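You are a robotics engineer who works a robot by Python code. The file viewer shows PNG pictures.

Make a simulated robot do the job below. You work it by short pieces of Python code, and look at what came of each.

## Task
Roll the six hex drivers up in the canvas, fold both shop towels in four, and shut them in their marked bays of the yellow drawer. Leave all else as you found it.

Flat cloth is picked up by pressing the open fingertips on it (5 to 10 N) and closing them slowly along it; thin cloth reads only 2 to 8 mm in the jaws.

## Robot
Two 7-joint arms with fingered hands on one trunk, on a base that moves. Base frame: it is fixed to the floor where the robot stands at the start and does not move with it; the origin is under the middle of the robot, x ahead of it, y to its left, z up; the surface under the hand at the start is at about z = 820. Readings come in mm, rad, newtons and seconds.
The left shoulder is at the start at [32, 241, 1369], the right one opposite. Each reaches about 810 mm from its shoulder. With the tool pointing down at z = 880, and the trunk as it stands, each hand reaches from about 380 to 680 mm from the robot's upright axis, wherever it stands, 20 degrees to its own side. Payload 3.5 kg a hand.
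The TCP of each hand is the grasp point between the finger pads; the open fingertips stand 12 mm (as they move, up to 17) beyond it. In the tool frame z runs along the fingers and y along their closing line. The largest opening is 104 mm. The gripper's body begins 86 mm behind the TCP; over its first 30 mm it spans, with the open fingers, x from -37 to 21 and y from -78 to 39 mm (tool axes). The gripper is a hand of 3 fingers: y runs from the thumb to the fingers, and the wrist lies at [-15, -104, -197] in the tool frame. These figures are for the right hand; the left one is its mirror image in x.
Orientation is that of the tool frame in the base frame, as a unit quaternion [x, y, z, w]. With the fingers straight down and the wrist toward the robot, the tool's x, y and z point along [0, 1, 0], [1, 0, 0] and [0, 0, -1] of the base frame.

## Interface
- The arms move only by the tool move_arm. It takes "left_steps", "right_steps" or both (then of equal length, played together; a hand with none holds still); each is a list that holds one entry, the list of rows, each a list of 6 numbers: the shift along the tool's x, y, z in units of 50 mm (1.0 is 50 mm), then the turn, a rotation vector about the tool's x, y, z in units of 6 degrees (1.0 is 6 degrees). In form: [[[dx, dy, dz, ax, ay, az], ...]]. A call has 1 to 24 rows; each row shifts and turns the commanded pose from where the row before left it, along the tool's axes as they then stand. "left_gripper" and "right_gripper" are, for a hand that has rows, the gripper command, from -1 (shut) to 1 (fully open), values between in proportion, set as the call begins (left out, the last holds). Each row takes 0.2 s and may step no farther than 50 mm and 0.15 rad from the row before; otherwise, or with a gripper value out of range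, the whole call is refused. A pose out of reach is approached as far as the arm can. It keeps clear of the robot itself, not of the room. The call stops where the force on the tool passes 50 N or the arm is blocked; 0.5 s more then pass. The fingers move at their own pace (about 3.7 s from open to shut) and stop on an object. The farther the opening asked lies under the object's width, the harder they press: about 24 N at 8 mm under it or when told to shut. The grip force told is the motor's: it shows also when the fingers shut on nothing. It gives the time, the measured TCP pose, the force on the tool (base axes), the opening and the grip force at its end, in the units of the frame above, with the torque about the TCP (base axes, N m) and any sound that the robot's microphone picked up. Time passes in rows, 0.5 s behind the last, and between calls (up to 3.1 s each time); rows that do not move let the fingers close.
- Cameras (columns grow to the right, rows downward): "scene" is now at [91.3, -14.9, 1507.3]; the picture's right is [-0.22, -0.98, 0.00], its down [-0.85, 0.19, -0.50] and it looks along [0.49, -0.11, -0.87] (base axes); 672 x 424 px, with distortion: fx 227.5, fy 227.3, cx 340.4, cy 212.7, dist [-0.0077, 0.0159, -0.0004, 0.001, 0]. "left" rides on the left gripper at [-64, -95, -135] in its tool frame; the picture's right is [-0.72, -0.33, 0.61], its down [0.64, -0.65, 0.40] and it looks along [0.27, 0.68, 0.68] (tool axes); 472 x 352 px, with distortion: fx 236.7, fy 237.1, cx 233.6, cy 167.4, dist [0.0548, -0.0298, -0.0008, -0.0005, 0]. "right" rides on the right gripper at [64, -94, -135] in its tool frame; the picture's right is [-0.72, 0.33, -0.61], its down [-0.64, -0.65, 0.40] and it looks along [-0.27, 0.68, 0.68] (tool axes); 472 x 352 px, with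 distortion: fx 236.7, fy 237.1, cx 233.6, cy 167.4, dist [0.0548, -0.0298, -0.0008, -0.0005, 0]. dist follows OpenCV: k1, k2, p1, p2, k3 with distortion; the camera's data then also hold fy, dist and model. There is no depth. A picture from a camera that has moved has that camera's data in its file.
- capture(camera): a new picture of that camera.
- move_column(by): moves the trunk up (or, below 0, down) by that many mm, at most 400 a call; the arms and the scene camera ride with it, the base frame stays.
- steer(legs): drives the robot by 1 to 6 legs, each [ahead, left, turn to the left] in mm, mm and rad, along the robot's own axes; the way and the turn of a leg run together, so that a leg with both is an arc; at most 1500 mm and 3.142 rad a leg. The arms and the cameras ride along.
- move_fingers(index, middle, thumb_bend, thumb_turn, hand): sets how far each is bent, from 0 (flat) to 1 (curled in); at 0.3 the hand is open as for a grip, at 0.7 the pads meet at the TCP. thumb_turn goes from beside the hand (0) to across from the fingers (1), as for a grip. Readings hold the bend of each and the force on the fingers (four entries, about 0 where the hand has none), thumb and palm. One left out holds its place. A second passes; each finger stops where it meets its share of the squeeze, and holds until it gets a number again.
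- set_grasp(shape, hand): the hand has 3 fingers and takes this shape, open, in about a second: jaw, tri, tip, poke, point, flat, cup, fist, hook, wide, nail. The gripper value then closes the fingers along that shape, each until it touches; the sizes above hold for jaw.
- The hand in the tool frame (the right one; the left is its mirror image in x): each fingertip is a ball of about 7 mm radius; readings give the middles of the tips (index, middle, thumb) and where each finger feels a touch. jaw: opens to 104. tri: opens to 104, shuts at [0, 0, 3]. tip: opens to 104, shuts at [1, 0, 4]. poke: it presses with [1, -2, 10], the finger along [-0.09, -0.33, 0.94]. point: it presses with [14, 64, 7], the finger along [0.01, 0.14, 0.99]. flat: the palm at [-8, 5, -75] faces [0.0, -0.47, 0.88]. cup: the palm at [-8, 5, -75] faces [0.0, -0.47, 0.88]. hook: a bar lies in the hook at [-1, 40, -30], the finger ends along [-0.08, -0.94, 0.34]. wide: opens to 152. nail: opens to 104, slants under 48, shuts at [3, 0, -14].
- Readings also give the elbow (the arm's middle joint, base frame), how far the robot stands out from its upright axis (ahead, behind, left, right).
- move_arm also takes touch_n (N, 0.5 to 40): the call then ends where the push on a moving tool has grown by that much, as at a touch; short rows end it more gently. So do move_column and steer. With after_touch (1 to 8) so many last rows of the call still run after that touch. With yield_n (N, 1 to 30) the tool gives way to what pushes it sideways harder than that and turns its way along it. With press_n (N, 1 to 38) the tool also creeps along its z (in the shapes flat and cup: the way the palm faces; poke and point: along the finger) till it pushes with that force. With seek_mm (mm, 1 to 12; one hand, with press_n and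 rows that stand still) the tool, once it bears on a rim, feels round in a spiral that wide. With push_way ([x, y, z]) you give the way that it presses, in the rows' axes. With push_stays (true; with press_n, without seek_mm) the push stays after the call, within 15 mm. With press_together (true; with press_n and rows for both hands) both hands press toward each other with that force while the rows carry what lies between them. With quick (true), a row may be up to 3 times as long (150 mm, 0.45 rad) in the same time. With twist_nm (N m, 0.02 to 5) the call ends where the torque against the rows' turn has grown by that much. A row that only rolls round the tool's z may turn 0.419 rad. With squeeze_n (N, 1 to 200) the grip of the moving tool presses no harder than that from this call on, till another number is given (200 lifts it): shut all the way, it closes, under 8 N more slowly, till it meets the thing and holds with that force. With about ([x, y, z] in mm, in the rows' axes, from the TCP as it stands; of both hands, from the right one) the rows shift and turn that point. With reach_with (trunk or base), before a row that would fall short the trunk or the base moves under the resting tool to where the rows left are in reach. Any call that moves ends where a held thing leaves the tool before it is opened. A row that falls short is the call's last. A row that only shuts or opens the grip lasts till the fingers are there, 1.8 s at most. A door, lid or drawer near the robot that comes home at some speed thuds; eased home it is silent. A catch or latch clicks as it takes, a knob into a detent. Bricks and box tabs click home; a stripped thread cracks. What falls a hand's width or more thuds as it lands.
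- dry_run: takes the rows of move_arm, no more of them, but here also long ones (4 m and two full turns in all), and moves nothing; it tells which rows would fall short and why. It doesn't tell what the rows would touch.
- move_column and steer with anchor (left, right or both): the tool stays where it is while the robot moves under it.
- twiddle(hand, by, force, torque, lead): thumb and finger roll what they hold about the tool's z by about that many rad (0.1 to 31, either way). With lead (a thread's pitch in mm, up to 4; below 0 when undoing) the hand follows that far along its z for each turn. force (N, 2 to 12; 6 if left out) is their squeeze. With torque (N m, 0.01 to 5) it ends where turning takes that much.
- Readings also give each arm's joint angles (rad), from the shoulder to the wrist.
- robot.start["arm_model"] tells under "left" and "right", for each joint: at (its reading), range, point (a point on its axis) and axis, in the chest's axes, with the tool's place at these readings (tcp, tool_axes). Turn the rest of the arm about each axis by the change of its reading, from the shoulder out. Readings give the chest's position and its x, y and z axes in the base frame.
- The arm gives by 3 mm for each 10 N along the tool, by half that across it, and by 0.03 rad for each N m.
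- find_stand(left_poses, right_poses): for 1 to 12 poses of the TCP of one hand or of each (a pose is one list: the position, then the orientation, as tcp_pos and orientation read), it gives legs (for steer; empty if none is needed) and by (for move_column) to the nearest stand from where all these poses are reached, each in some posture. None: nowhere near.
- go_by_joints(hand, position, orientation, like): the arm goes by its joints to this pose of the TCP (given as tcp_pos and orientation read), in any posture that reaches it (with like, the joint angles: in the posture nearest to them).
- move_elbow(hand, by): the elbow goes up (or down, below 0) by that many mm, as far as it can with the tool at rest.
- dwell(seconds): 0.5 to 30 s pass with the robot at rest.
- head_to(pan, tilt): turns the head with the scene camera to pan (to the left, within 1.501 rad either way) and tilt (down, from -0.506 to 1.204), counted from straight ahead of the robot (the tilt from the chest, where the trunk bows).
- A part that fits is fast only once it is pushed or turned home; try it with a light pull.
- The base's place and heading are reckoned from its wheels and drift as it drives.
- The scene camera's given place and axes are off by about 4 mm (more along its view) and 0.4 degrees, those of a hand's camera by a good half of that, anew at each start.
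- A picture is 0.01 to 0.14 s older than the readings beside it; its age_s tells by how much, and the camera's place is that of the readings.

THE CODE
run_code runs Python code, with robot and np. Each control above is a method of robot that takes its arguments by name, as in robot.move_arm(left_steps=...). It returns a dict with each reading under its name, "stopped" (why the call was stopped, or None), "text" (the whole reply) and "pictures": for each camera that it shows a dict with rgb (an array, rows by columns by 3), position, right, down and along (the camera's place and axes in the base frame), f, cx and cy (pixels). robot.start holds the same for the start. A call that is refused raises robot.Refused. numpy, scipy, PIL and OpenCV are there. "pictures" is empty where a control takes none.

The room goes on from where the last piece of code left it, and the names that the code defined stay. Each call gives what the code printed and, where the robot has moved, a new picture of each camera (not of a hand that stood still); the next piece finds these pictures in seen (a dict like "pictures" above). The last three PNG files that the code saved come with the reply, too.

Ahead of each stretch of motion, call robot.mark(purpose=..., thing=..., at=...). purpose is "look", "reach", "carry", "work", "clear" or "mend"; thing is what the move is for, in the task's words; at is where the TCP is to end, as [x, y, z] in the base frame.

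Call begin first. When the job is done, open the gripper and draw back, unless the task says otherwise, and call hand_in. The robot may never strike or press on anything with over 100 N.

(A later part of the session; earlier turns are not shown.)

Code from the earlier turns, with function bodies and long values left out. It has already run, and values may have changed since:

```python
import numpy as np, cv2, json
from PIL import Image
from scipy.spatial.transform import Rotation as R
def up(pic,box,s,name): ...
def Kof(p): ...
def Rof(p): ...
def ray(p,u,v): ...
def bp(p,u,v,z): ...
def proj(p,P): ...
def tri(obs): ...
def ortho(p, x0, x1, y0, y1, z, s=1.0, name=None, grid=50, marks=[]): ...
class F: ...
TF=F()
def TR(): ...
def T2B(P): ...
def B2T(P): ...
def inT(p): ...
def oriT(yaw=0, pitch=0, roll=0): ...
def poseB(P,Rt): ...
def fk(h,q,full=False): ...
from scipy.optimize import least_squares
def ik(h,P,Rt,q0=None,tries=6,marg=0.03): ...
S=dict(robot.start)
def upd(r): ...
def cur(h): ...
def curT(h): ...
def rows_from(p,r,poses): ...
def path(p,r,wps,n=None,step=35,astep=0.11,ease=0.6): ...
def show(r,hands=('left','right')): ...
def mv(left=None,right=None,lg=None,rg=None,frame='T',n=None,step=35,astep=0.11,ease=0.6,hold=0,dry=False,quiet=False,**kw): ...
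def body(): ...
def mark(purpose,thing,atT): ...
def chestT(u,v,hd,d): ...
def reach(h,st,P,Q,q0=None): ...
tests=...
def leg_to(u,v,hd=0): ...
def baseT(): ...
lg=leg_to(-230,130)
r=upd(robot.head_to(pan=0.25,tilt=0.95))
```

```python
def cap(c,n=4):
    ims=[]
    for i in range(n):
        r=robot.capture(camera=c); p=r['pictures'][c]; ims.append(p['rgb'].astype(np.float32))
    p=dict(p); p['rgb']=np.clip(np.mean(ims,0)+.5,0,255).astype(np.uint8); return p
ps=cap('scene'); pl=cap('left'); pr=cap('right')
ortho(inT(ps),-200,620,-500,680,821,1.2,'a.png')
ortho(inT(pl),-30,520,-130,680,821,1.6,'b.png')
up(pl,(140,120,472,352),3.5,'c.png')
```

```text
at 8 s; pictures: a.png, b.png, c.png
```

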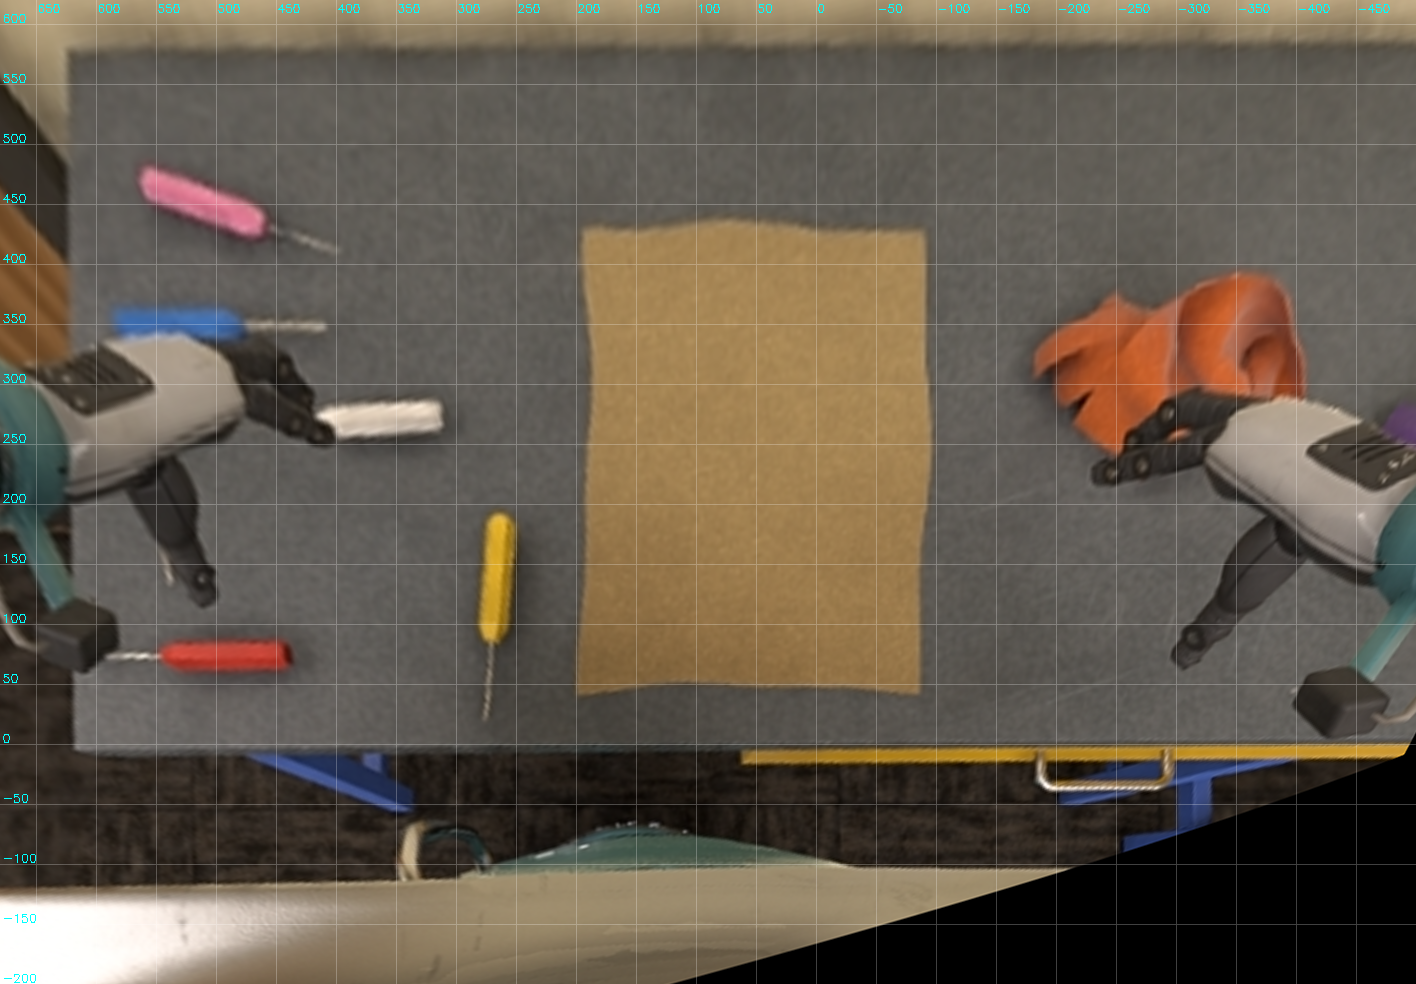

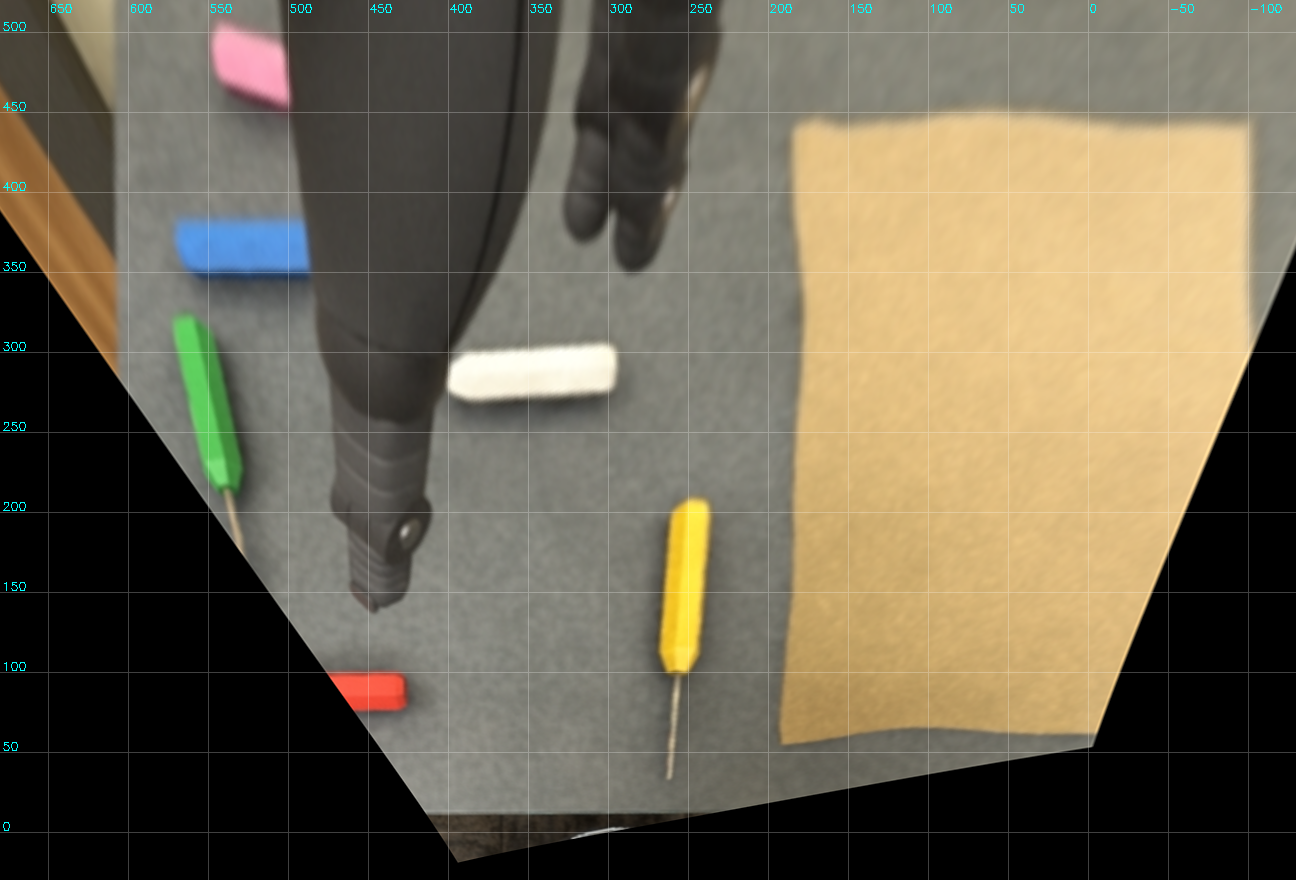

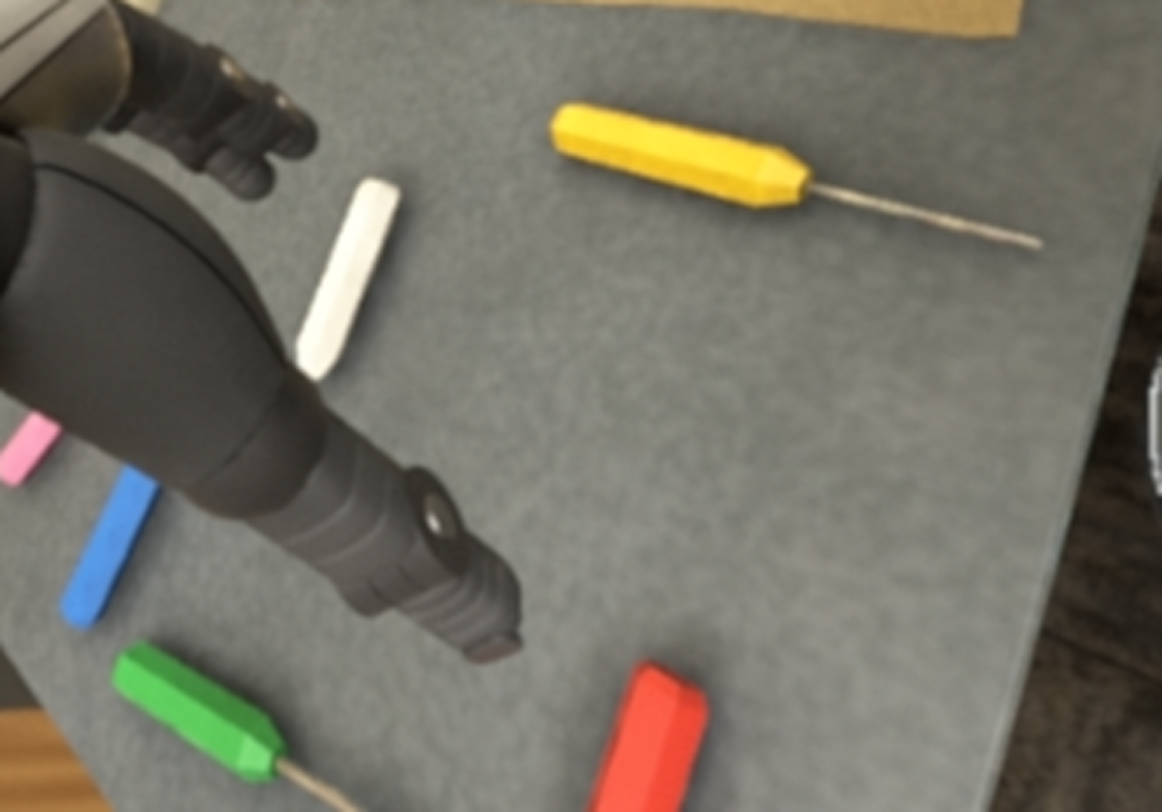

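```python
def tipsB(h):
    p,r=cur(h); return p+r.apply(np.array(S[h+'_fingertips']))
def tiles(items,name,half=14,s=10,cols=5):
    ts=[]
    for p,(u,v),lab in items:
        M=np.array([[s,0,-(u-half)*s],[0,s,-(v-half)*s]],float)
        im=cv2.warpAffine(p['rgb'],M,(2*half*s,2*half*s),flags=cv2.INTER_CUBIC)
        cv2.drawMarker(im,(half*s,half*s),(255,0,255),cv2.MARKER_CROSS,14,1); cv2.putText(im,lab,(3,14),0,0.45,(0,255,255),1)
        ts.append(im)
    while len(ts)%cols: ts.append(np.zeros_like(ts[0]))
    Image.fromarray(np.vstack([np.hstack(ts[i:i+cols]) for i in range(0,len(ts),cols)])).save(name)
items=[]
for h,pc in(('left',pl),('right',pr)):
    for i,t in enumerate(tipsB(h)):
        items.append((ps,proj(ps,t)[0],f's {h} {i}')); 
    for i,t in enumerate(tipsB(h)):
        items.append((pc,proj(pc,t)[0],f'h {h} {i}'))
tiles(items,'a.png',half=20,s=6,cols=6)
obs={'NL':[(ps,342,297.5),(pl,431,130)],'NR':[(ps,450,327.5),(pr,78.5,222.5)],'FR':[(ps,450.5,209.5),(pr,252.5,134.5),(pl,269,18.5)],'FL':[(ps,370.5,194),(pr,185,31.5),(pl,222.5,117)],'yt':[(ps,313,297.5),(pl,437.5,189.5)]}
items=[(p,(u,v),k+f' {u},{v}') for k in obs for p,u,v in obs[k]]
tiles(items,'b.png',half=10,s=12,cols=6)
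```

```text
at 8 s; pictures: a.png, b.png
```

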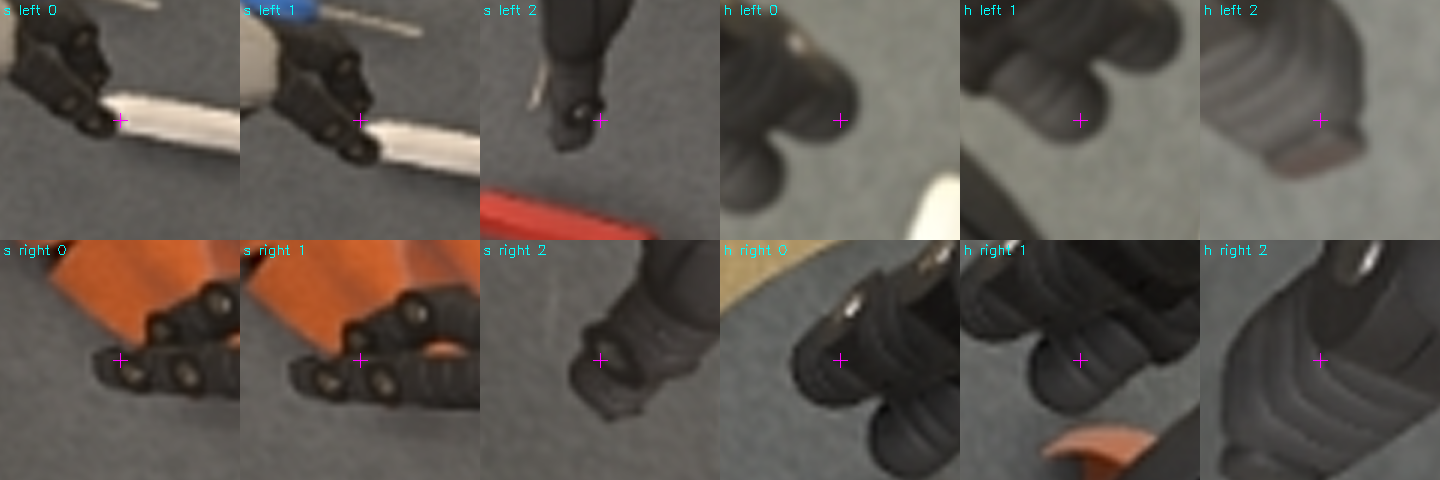

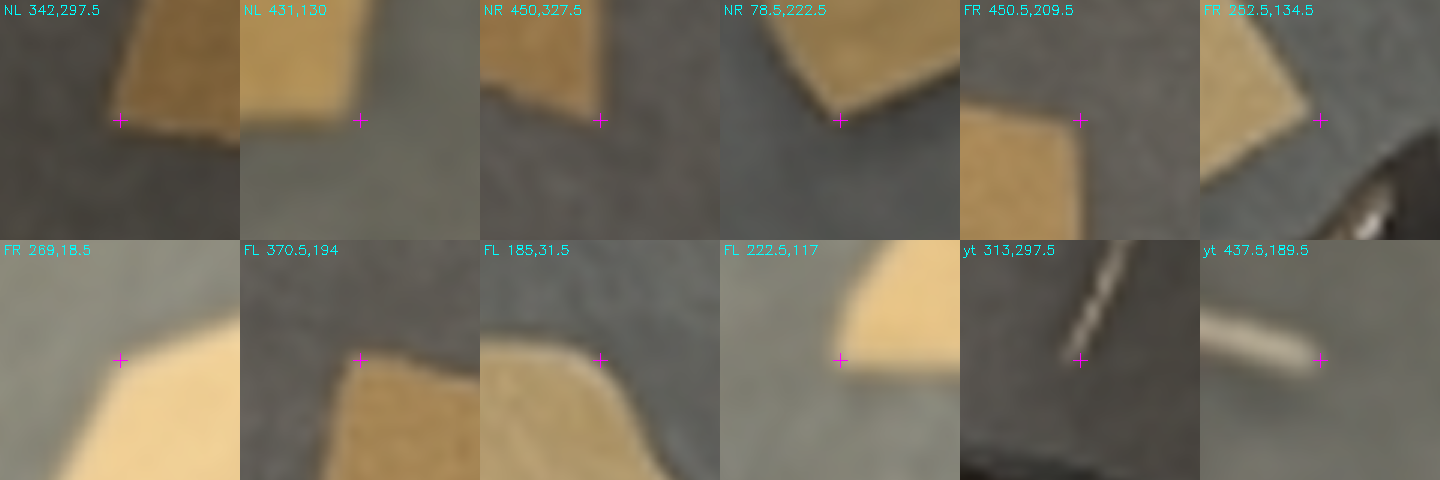

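```python
def corr(p,x):
    q=dict(p); M=Rof(p); q['position']=np.array(p['position'])+M@x[3:]
    M2=M@R.from_rotvec(np.radians(x[:3])).as_matrix()
    q['right'],q['down'],q['along']=M2.T; return q
O=[] # (cam,pic,pointname or xyz,u,v,sigma)
for k,l in {'NL':[('s',ps,341.2,297.7),('l',pl,429.8,130)],'NR':[('s',ps,450.1,327.8),('r',pr,78.3,222.6)],'FR':[('s',ps,450.4,209.7),('r',pr,251.8,133.8),('l',pl,269,18.8)],'FL':[('s',ps,369.6,193.4),('r',pr,185,30.6),('l',pl,222,118.2)],'yt':[('s',ps,312,297.3),('l',pl,437.3,189.7)]}.items():
    for c,p,u,v in l: O.append((c,p,k,u,v,0.5))
tl,tr=tipsB('left'),tipsB('right')
for c,p,X,d,sg in [('s',ps,tl[0],(-3,.5),1),('s',ps,tl[2],(-4.5,1.5),1.5),('s',ps,tr[0],(-1.7,1.3),1),('s',ps,tr[2],(-1.3,3),1.5),('l',pl,tl[0],(-4,-3.6),1.5),('l',pl,tl[1],(-2.2,-3.5),1.5),('r',pr,tr[0],(-.8,.8),1.5),('r',pr,tr[1],(-1.3,1.8),1.5)]:
    uv=proj(p,X)[0]+d; O.append((c,p,X,uv[0],uv[1],sg))
names=['NL','NR','FR','FL','yt']
X0=np.array([bp(ps,*[o for o in O if isinstance(o[2],str) and o[2]==n][0][3:5],821)[:2] for n in names])
def res(x):
    cs={'s':x[0:6],'l':x[6:12],'r':x[12:18]}; z=x[18]; XY=x[19:].reshape(-1,2); out=[]
    for c,p,k,u,v,sg in O:
        X=np.r_[XY[names.index(k)],z+(10 if k=='yt' else 2)] if isinstance(k,str) else k
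        out+=list((proj(corr(p,cs[c]),X)[0]-[u,v])/sg)
    out+=list(x[0:3]/0.35)+list(x[3:6]/[3.5,3.5,6])+list(x[6:9]/.22)+list(x[9:12]/[2,2,3.5])+list(x[12:15]/.22)+list(x[15:18]/[2,2,3.5])+[(z-820)/6]
    return np.array(out)
o=least_squares(res,np.r_[np.zeros(18),820,X0.ravel()])
print(np.round(o.x[:18].reshape(3,6),2).tolist(),o.x[18],o.cost); print(o.fun[:2*len(O)])
CAL={'scene':o.x[0:6],'left':o.x[6:12],'right':o.x[12:18]}
print(B2T(np.c_[o.x[19:].reshape(-1,2),np.full(5,820)]))
def C(c,n=4): return inT(corr(cap(c,n),CAL[c]))
ps_,pl_,pr_=[inT(corr(p,CAL[c])) for p,c in((ps,'scene'),(pl,'left'),(pr,'right'))]
a=ortho(ps_,-30,520,-130,680,831,1.6,'a.png'); b=ortho(pl_,-30,520,-130,680,831,1.6,'b.png')
```

```text
[[0.11, 0.26, 0.05, 4.12, -1.1, 6.9], [-0.1, 0.09, 0.12, 2.32, 2.42, -5.16], [0.03, 0.05, -0.15, 0.71, -0.53, -2.12]] 819.2877911460445 9.541155903202121
[-0.3 -1.   0.3 -0.2 -0.4  0.   0.1  0.1 -0.6  0.6  0.8  0.3  0.2  0.6
  0.1 -0.1 -0.7 -0.1 -0.7 -0.9  0.8  0.1 -0.   0.3 -0.2  0.5  0.3 -0.
  0.7  0.2  0.6 -0.2  0.8  0.5 -0.1  0.3 -0.2 -0.   0.1 -0.7]
[[ 48.  194.3 820. ]
 [ 46.9 -90.1 820. ]
 [431.6 -95.8 820. ]
 [433.5 188.2 820. ]
 [ 25.4 267.7 820. ]]
at 8 s; pictures: a.png, b.png
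```

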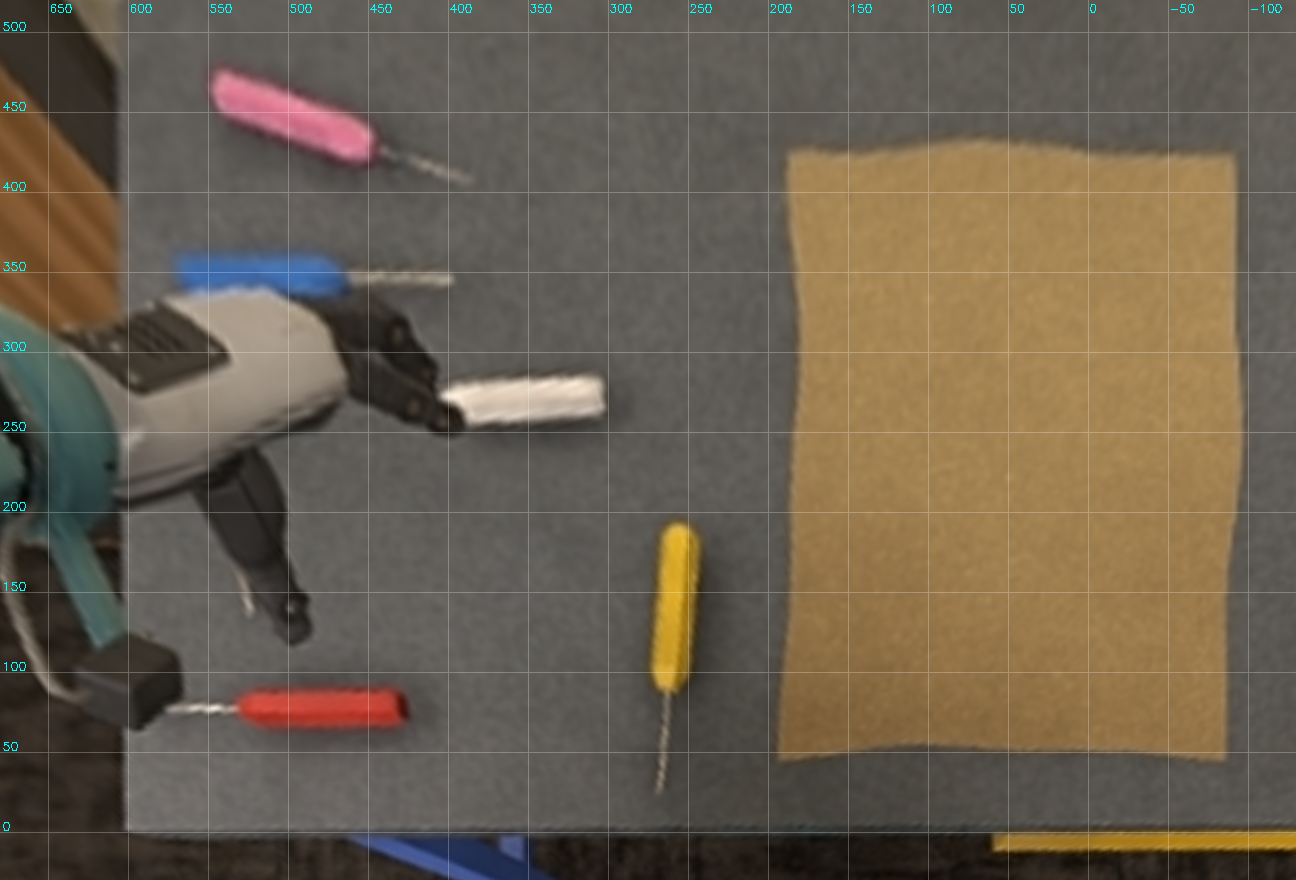

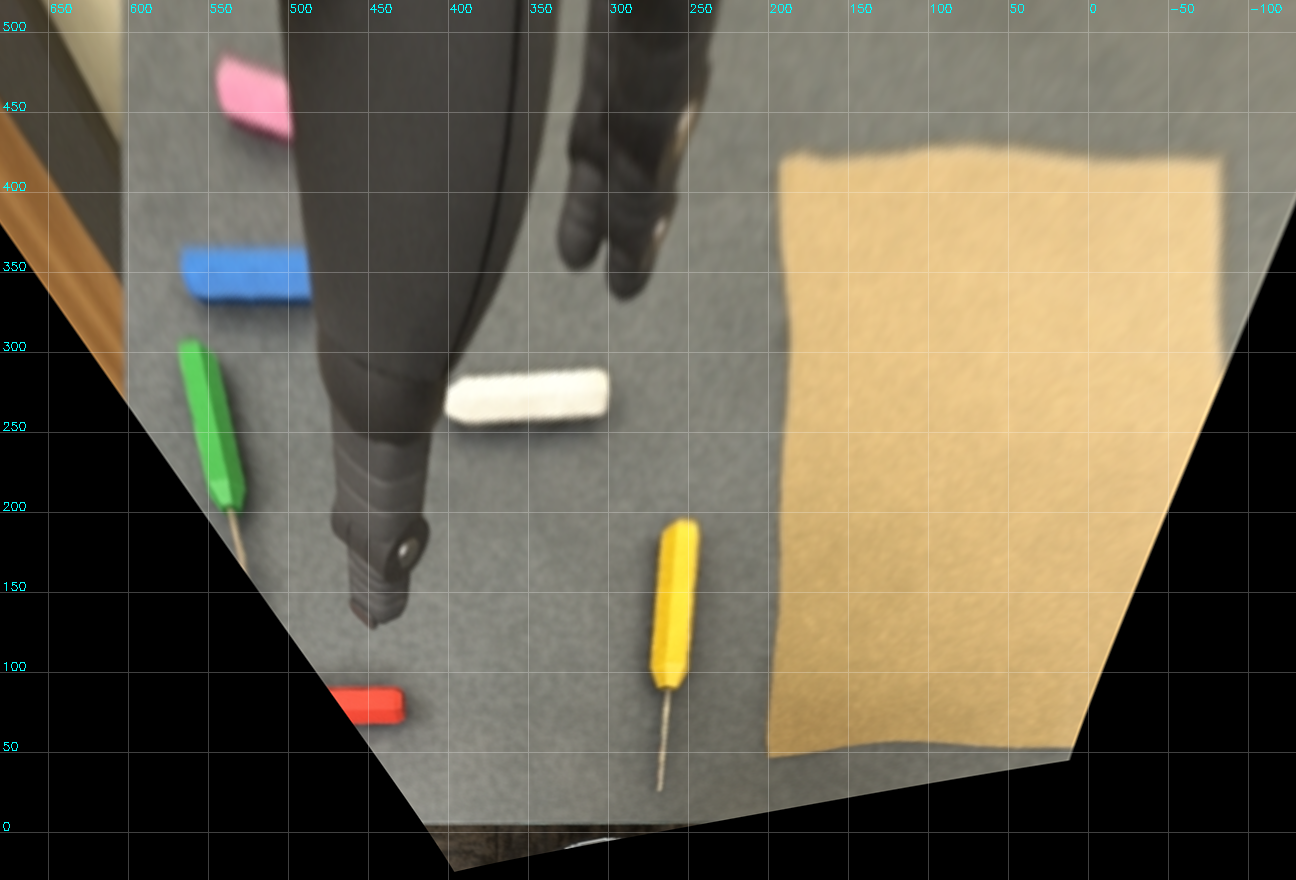

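```python
def g(mm): return float(np.clip(-1+2*mm/104,-1,1))
DR={'yellow':(140.5,259,-94.4),'red':(78,480,0),'white':(270.5,353,2.8),'green':(252,548,-76.6),'blue':(348,517,-1),'pink':(446,496,-21)}
u,v,yw=DR['yellow']
mark('reach','yellow hex driver',[u,v,838])
r=mv(left=[([u,v+5,900],oriT(yw)),([u,v,848],oriT(yw))],lg=g(48))
print(S['left_fingertips'])
r=mv(left=[([u,v,832],oriT(yw))],n=6,ease=0,touch_n=3)
print(S['left_fingertips'],S['left_finger forces'],B2T(tipsB('left')))
```

```text
L T [140.9 258.9 847.5] ypr [-94.6  -0.1  -0.2] F [-0.5  0.7  0. ] gap 47.9 grip 0.1 q [0.67, 0.64, -1.09, 1.56, 1.41, -1.02, -1.08]
  > left joints allow a turn about the tool's z of: [2.618, -2.443]
[[-6.4, 30.6, 4.2], [10.7, 30.9, 4.2], [0.2, -31.8, 3.6]]
L T [139.8 259.1 832.6] ypr [-94.5   0.1   0.2] F [-0.6  0.2  0. ] gap 47.9 grip 0.1 q [0.65, 0.62, -1.1, 1.52, 1.4, -1.0, -1.11]
  > left joints allow a turn about the tool's z of: [2.618, -2.443]
[[-6.4, 30.6, 4.2], [10.7, 30.9, 4.2], [0.2, -31.8, 3.6]] [0.0, 0.1, 0.0, 0.0, 0.1, 0.0] [[131.1 229.1 828.3]
 [148.1 227.5 828.4]
 [142.5 290.8 829. ]]
at 13 s; pictures: scene, left
```

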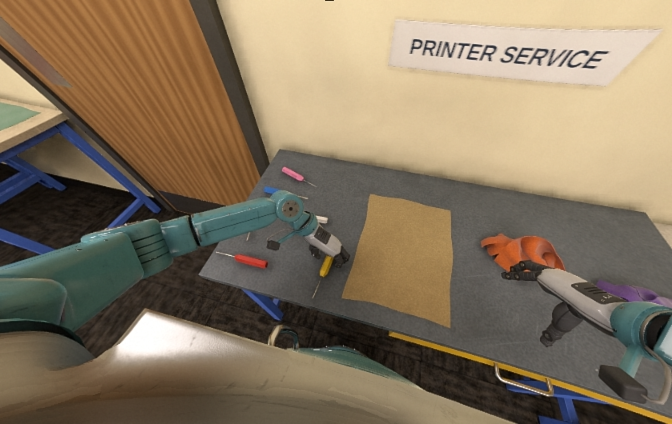

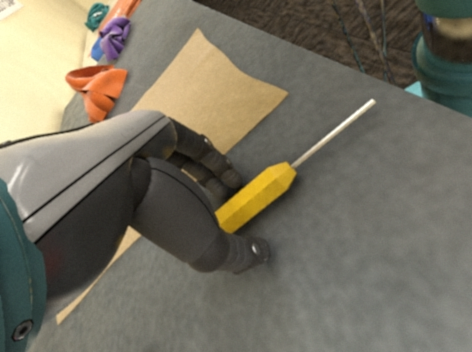

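```python
Z6=[0.]*6
def grip(lg=None,rg=None,n=1,**kw):
    a={}
    if lg is not None: a['left_steps']=[[Z6]*n]; a['left_gripper']=float(lg)
    if rg is not None: a['right_steps']=[[Z6]*n]; a['right_gripper']=float(rg)
    r=upd(robot.move_arm(**a,**kw)); show(r,[h for h,x in(('left',lg),('right',rg)) if x is not None]); return r
r=grip(lg=-1,squeeze_n=14)
print(S['left_fingertips'],S['left_finger forces'],S['time'])
```

```text
L T [139.9 259.3 832.5] ypr [-94.5   0.2   0.2] F [-0.6  0.4  0.3] gap 17.2 grip 14.1 q [0.65, 0.62, -1.1, 1.52, 1.4, -1.0, -1.11]
  > left joints allow a turn about the tool's z of: [2.618, -2.443]
[[-5.8, 13.7, 3.9], [11.3, 13.4, 3.4], [-0.9, -19.9, 2.6]] [7.7, 4.0, 0.1, 0.0, 12.8, 0.0] 15.0
at 15 s; pictures: scene, left
```

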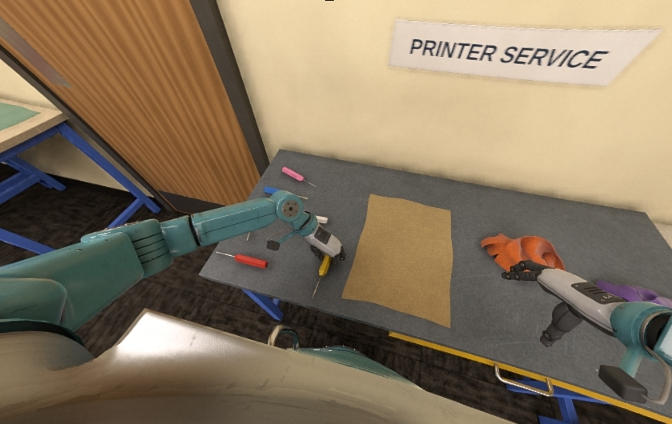

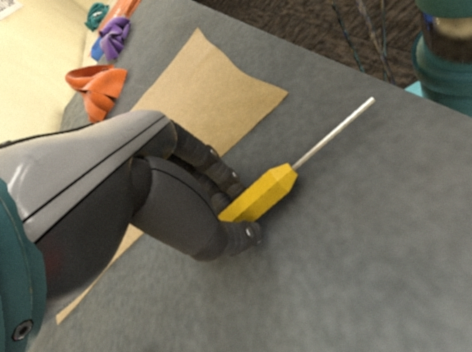

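```python
def hold_off(h='left'):
    t=np.array(S[h+'_fingertips']); return (t[:2,1].mean()+t[2,1])/2
off=hold_off(); print(off)
p,q=curT('left'); U=183-off
mark('carry','yellow hex driver',[U,63,834])
r=mv(left=[(p+[0,-3,40],q),([165,160,900],oriT(-48)),([U,66,872],oriT(-2)),([U,63,845],oriT(0))])
r=mv(left=[([U,63,833],oriT(0))],n=4,ease=0,touch_n=3)
print(S['left_fingertips'],S['left_finger forces'])
```

```text
-3.174999999999999
L T [186.6  63.  845.8] ypr [ 0.1  0.1 -0.1] F [0.1 0.1 0.4] gap 16.8 grip 13.7 q [0.58, -0.08, -1.22, 1.33, -0.14, -1.35, 1.23]
  > left joints allow a turn about the tool's z of: [2.094, -0.175]
L T [186.2  63.3 832.8] ypr [ 0.   0.1 -0.1] F [-0.5 -0.2  0.6] gap 16.8 grip 14.1 q [0.66, -0.06, -1.34, 1.29, -0.05, -1.32, 1.34]
  > left joints allow a turn about the tool's z of: [1.222, -0.349]
[[-5.8, 13.7, 3.9], [11.3, 13.4, 3.4], [0.3, -20.2, 2.6]] [7.7, 4.0, 0.0, 0.0, 13.0, 0.0]
at 21 s; pictures: scene, left
```

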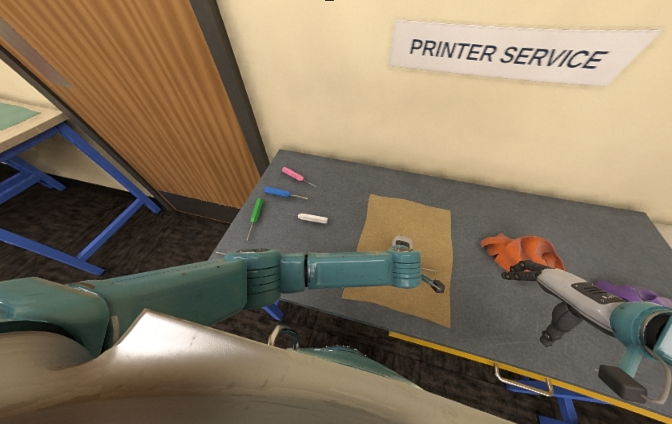

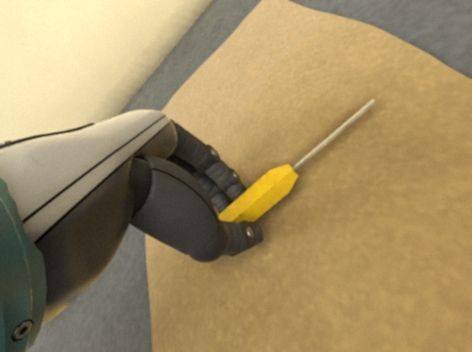

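```python
mark('clear','yellow hex driver',[186,63,880])
r=grip(lg=g(40))
p,q=curT('left'); u,v,yw=DR['red']
W=[(p+[0,2,45],q),([140,270,905],oriT(0)),([u,v-4,885],oriT(yw)),([u,v,833],oriT(yw))]
r=mv(left=W,dry=True)
```

```text
L T [186.2  63.3 832.7] ypr [ 0.   0.1 -0.1] F [0.1 0.6 0.5] gap 41.4 grip 0.1 q [0.66, -0.06, -1.34, 1.29, -0.05, -1.32, 1.34]
  > left joints allow a turn about the tool's z of: [1.222, -0.349]
17 rows every row is in reach
left fingertips at the last pose, as now bent (base frame): [[842.0, 287.0, 829.0], [849.0, 303.0, 830.0], [794.0, 316.0, 830.0]]
at 22 s; pictures: scene, left
```

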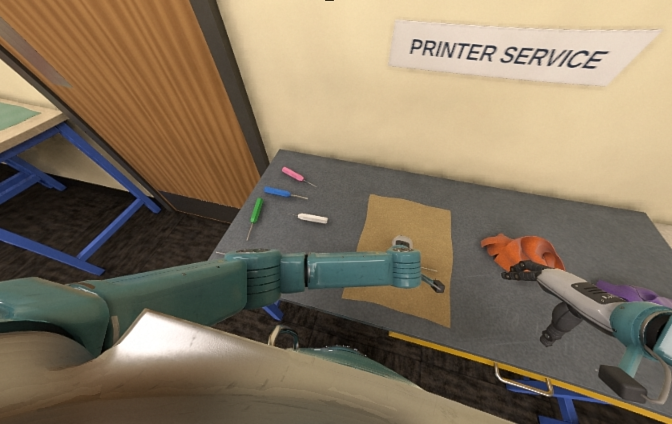

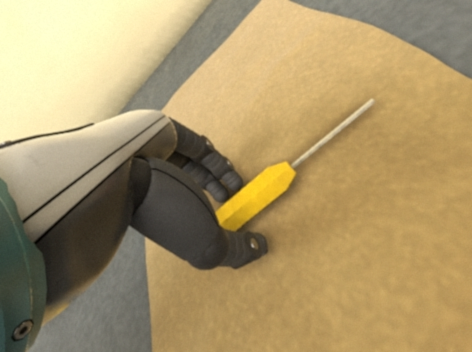

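```python
mark('reach','red hex driver',[u,v,833])
r=mv(left=W,lg=g(46),step=32)
body()
ps=C('scene'); pl=C('left')
a=ortho(ps,-30,520,-130,680,831,1.6,'a.png')
```

```text
L T [ 77.1 480.2 832.7] ypr [ 0.  -0.4 -0.1] F [-0.2  0.6  0.6] gap 45.6 grip 0.0 q [0.3, 1.28, -1.22, 2.04, -0.12, -0.72, 1.55]
  > left joints allow a turn about the tool's z of: [0.698, -2.269]
base [391.9, 122.7, -0.413] out [390.0, 240.0, 590.0, 610.0] chest [411.5, 112.6, 1316.7] [[0.915, -0.3995, -0.0561], [0.4001, 0.9165, -0.0001], [0.0514, -0.0224, 0.9984]] trunk [-411.0, 343.0] head [0.25, 0.948]
at 26 s; pictures: scene, left, a.png
```

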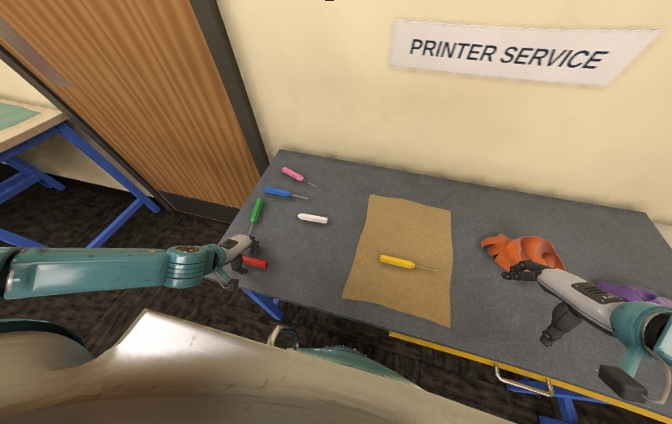

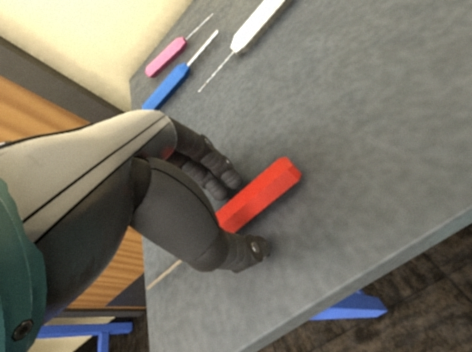

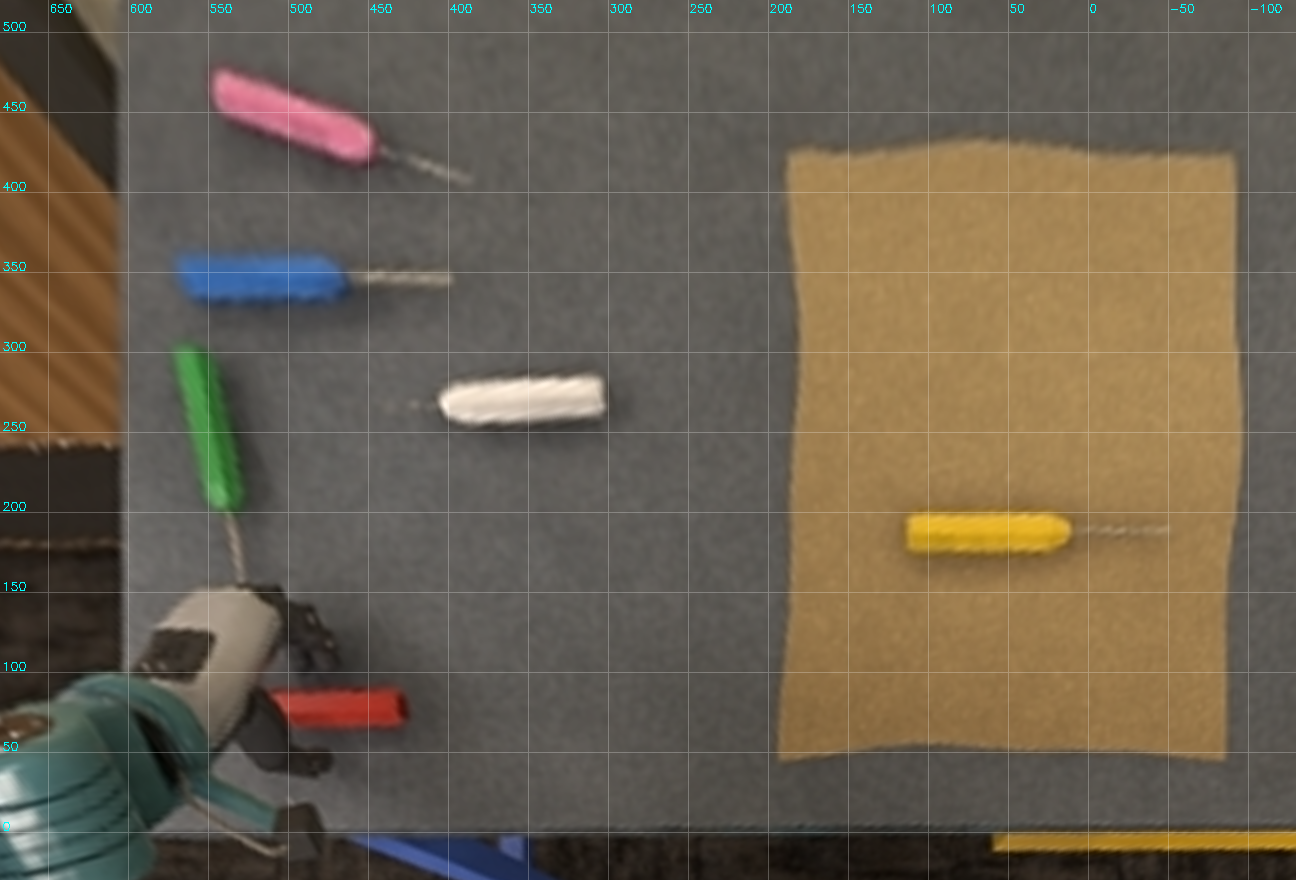

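```python
r=grip(lg=-1,squeeze_n=14)
off=hold_off(); print(off,S['left_fingertips'])
p,q=curT('left'); U=163.5-off
mark('carry','red hex driver',[U,38,854])
r=mv(left=[(p+[2,-3,40],q),([130,260,905],oriT(0)),([U,44,885],oriT(0)),([U,38,855],oriT(0))],step=32)
print(S['left_fingertips'],S['left_finger forces'])
pl=C('left'); a=ortho(pl,100,280,-110,200,843,4,'a.png',grid=20)
```

```text
L T [ 77.1 480.1 832.9] ypr [ 0.  -0.3 -0. ] F [-0.1  0.7  0.4] gap 17.8 grip 13.8 q [0.3, 1.28, -1.22, 2.04, -0.12, -0.73, 1.55]
  > left joints allow a turn about the tool's z of: [0.698, -2.269]
-1.1750000000000007 [[-6.0, 14.8, 4.5], [11.5, 15.7, 3.6], [-0.5, -17.6, 2.8]]
L T [165.6  37.3 854.2] ypr [ 0.  -0.2  0.1] F [ 0.2  0.  -0.5] gap 18.1 grip 13.9 q [0.76, -0.1, -1.49, 1.33, 0.04, -1.42, 1.47]
  > left joints allow a turn about the tool's z of: [1.396, -0.349]
[[-6.0, 14.8, 4.5], [9.5, 15.2, 4.1], [-1.0, -18.2, 3.3]] [7.5, 4.5, 0.1, 0.1, 13.2, 0.0]
at 32 s; pictures: scene, left, a.png
```

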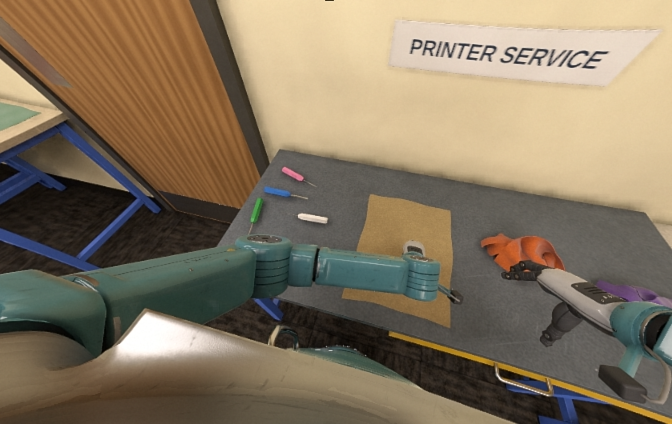

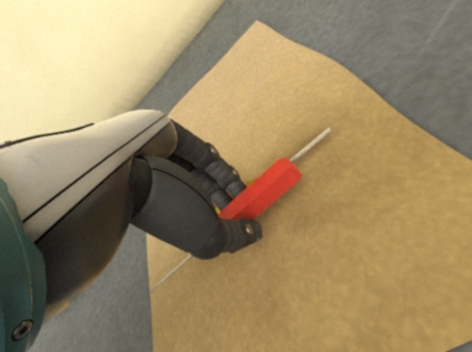

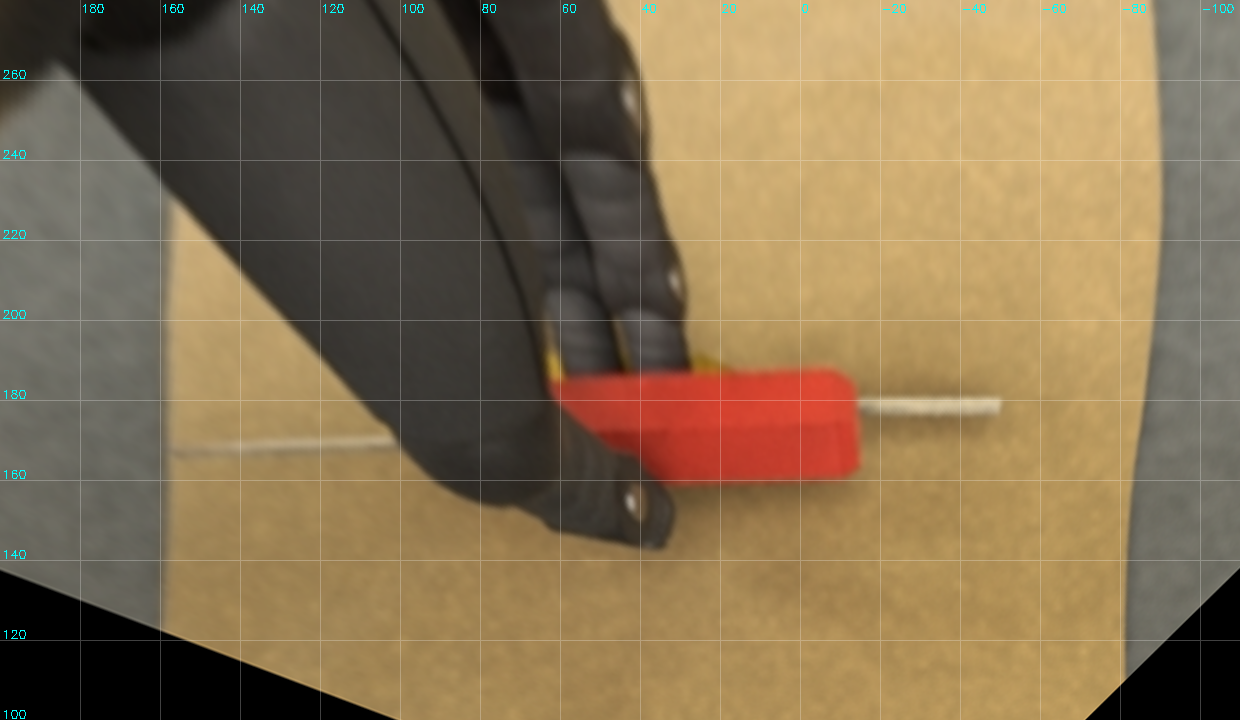

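```python
r=mv(left=[([162.5,38,852],oriT(-1.5))],n=2,ease=0,quiet=True)
mark('clear','red hex driver',[162,38,895])
r=grip(lg=g(36))
p,q=curT('left'); u,v,yw=DR['white']
mark('reach','white hex driver',[u,v,833])
r=mv(left=[(p+[2,4,35],q),([220,200,905],oriT(0)),([u,v-4,880],oriT(yw)),([u,v,833],oriT(yw))],lg=g(46),step=32)
ps=C('scene'); a=ortho(ps,-30,520,-130,680,831,1.6,'a.png')
```

```text
L T [162.4  38.4 852.2] ypr [-1.4  0.2 -0. ] F [-0.9  0.2 -0.4] gap 34.6 grip 0.1 q [0.75, -0.08, -1.5, 1.35, 0.05, -1.41, 1.46]
  > left joints allow a turn about the tool's z of: [1.222, -0.349]
L T [270.  352.7 832.6] ypr [ 2.6  0.1 -0.1] F [-0.7  0.4  0.5] gap 44.9 grip 0.0 q [0.8, 0.66, -1.32, 1.51, 0.31, -0.92, 1.2]
  > left joints allow a turn about the tool's z of: [0.698, -1.745]
at 38 s; pictures: scene, left, a.png
```

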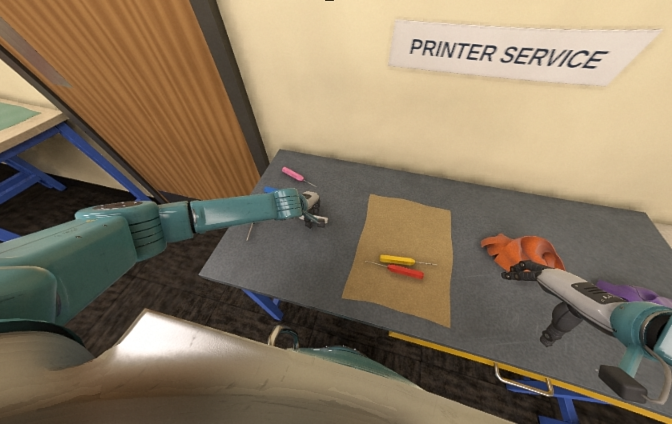

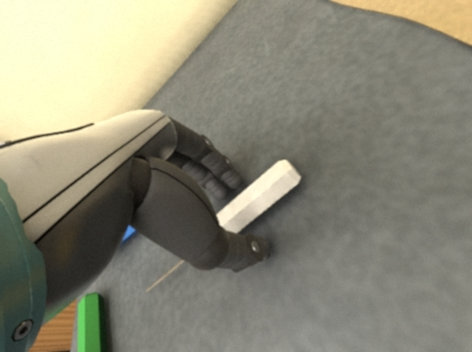

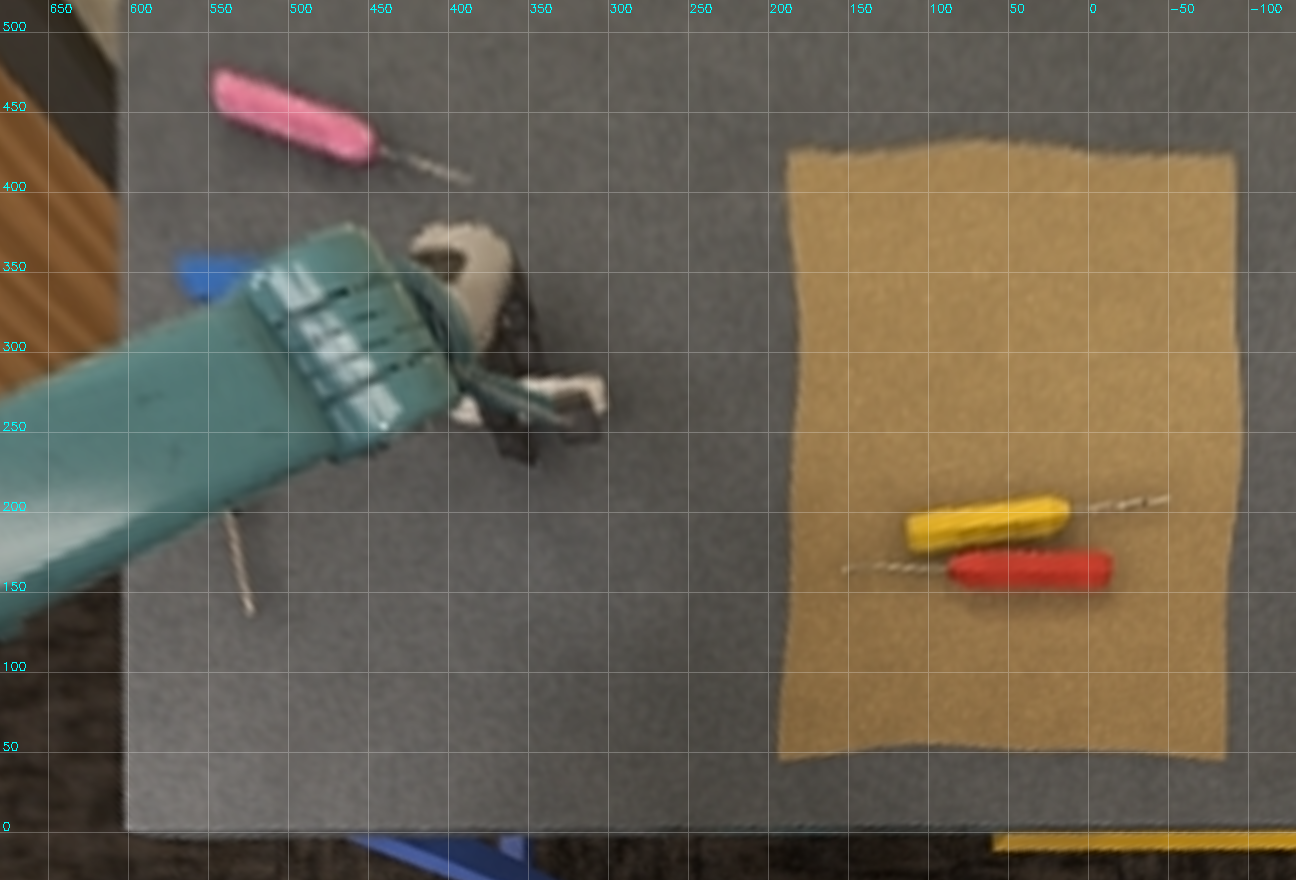

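```python
r=grip(lg=-1,squeeze_n=14)
off=hold_off(); print(off,S['left_fingertips'])
p,q=curT('left')
mark('carry','white hex driver',[213,38,855])
r=mv(left=[(p+[0,-3,40],q),([255,190,895],oriT(0)),([242-off,42,872],oriT(0)),([241-off,38,835],oriT(0))],step=32)
r=mv(left=[([226-off,38,834.5],oriT(0))],n=4,ease=0.3)
print(S['left_fingertips'],S['left_finger forces'])
pl=C('left'); a=ortho(pl,120,280,-110,200,831,4,'a.png',grid=20)
```

```text
L T [270.1 353.  832.3] ypr [2.7 0.1 0.1] F [-0.6  0.4  0.2] gap 18.3 grip 14.1 q [0.8, 0.66, -1.32, 1.51, 0.31, -0.92, 1.2]
  > left joints allow a turn about the tool's z of: [0.698, -1.745]
0.3749999999999991 [[-7.4, 14.9, 3.9], [10.6, 16.4, 4.5], [0.0, -14.9, 3.2]]
STOPPED: stopped in row 10 (left hand): the held thing left the tool; the commanded pose is now the measured one
L T [248.6 109.1 889.9] ypr [ 0.3  0.2 -0. ] F [ 0.3  0.7 -0.8] gap 0.0 grip 6.7 q [0.9, 0.09, -1.39, 1.39, 0.22, -1.34, 1.33]
  > left joints allow a turn about the tool's z of: [1.92, -0.873]
  > stopped in row 10 (left hand): the held thing left the tool; the commanded pose is now the measured one
L T [227.8  33.1 849.9] ypr [ 0.1 -0.8 -0.8] F [ 0.9  4.4 33.6] gap 0.0 grip 13.6 q [0.88, -0.17, -1.51, 1.05, 0.17, -1.22, 1.45]
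  > left joints allow a turn about the tool's z of: [1.047, -0.175]
[[-6.1, 0.1, 2.7], [10.8, 1.3, 1.8], [1.2, -6.3, 2.6]] [41.0, 6.4, 0.0, 0.1, 0.2, 0.1]
at 44 s; pictures: scene, left, a.png
```

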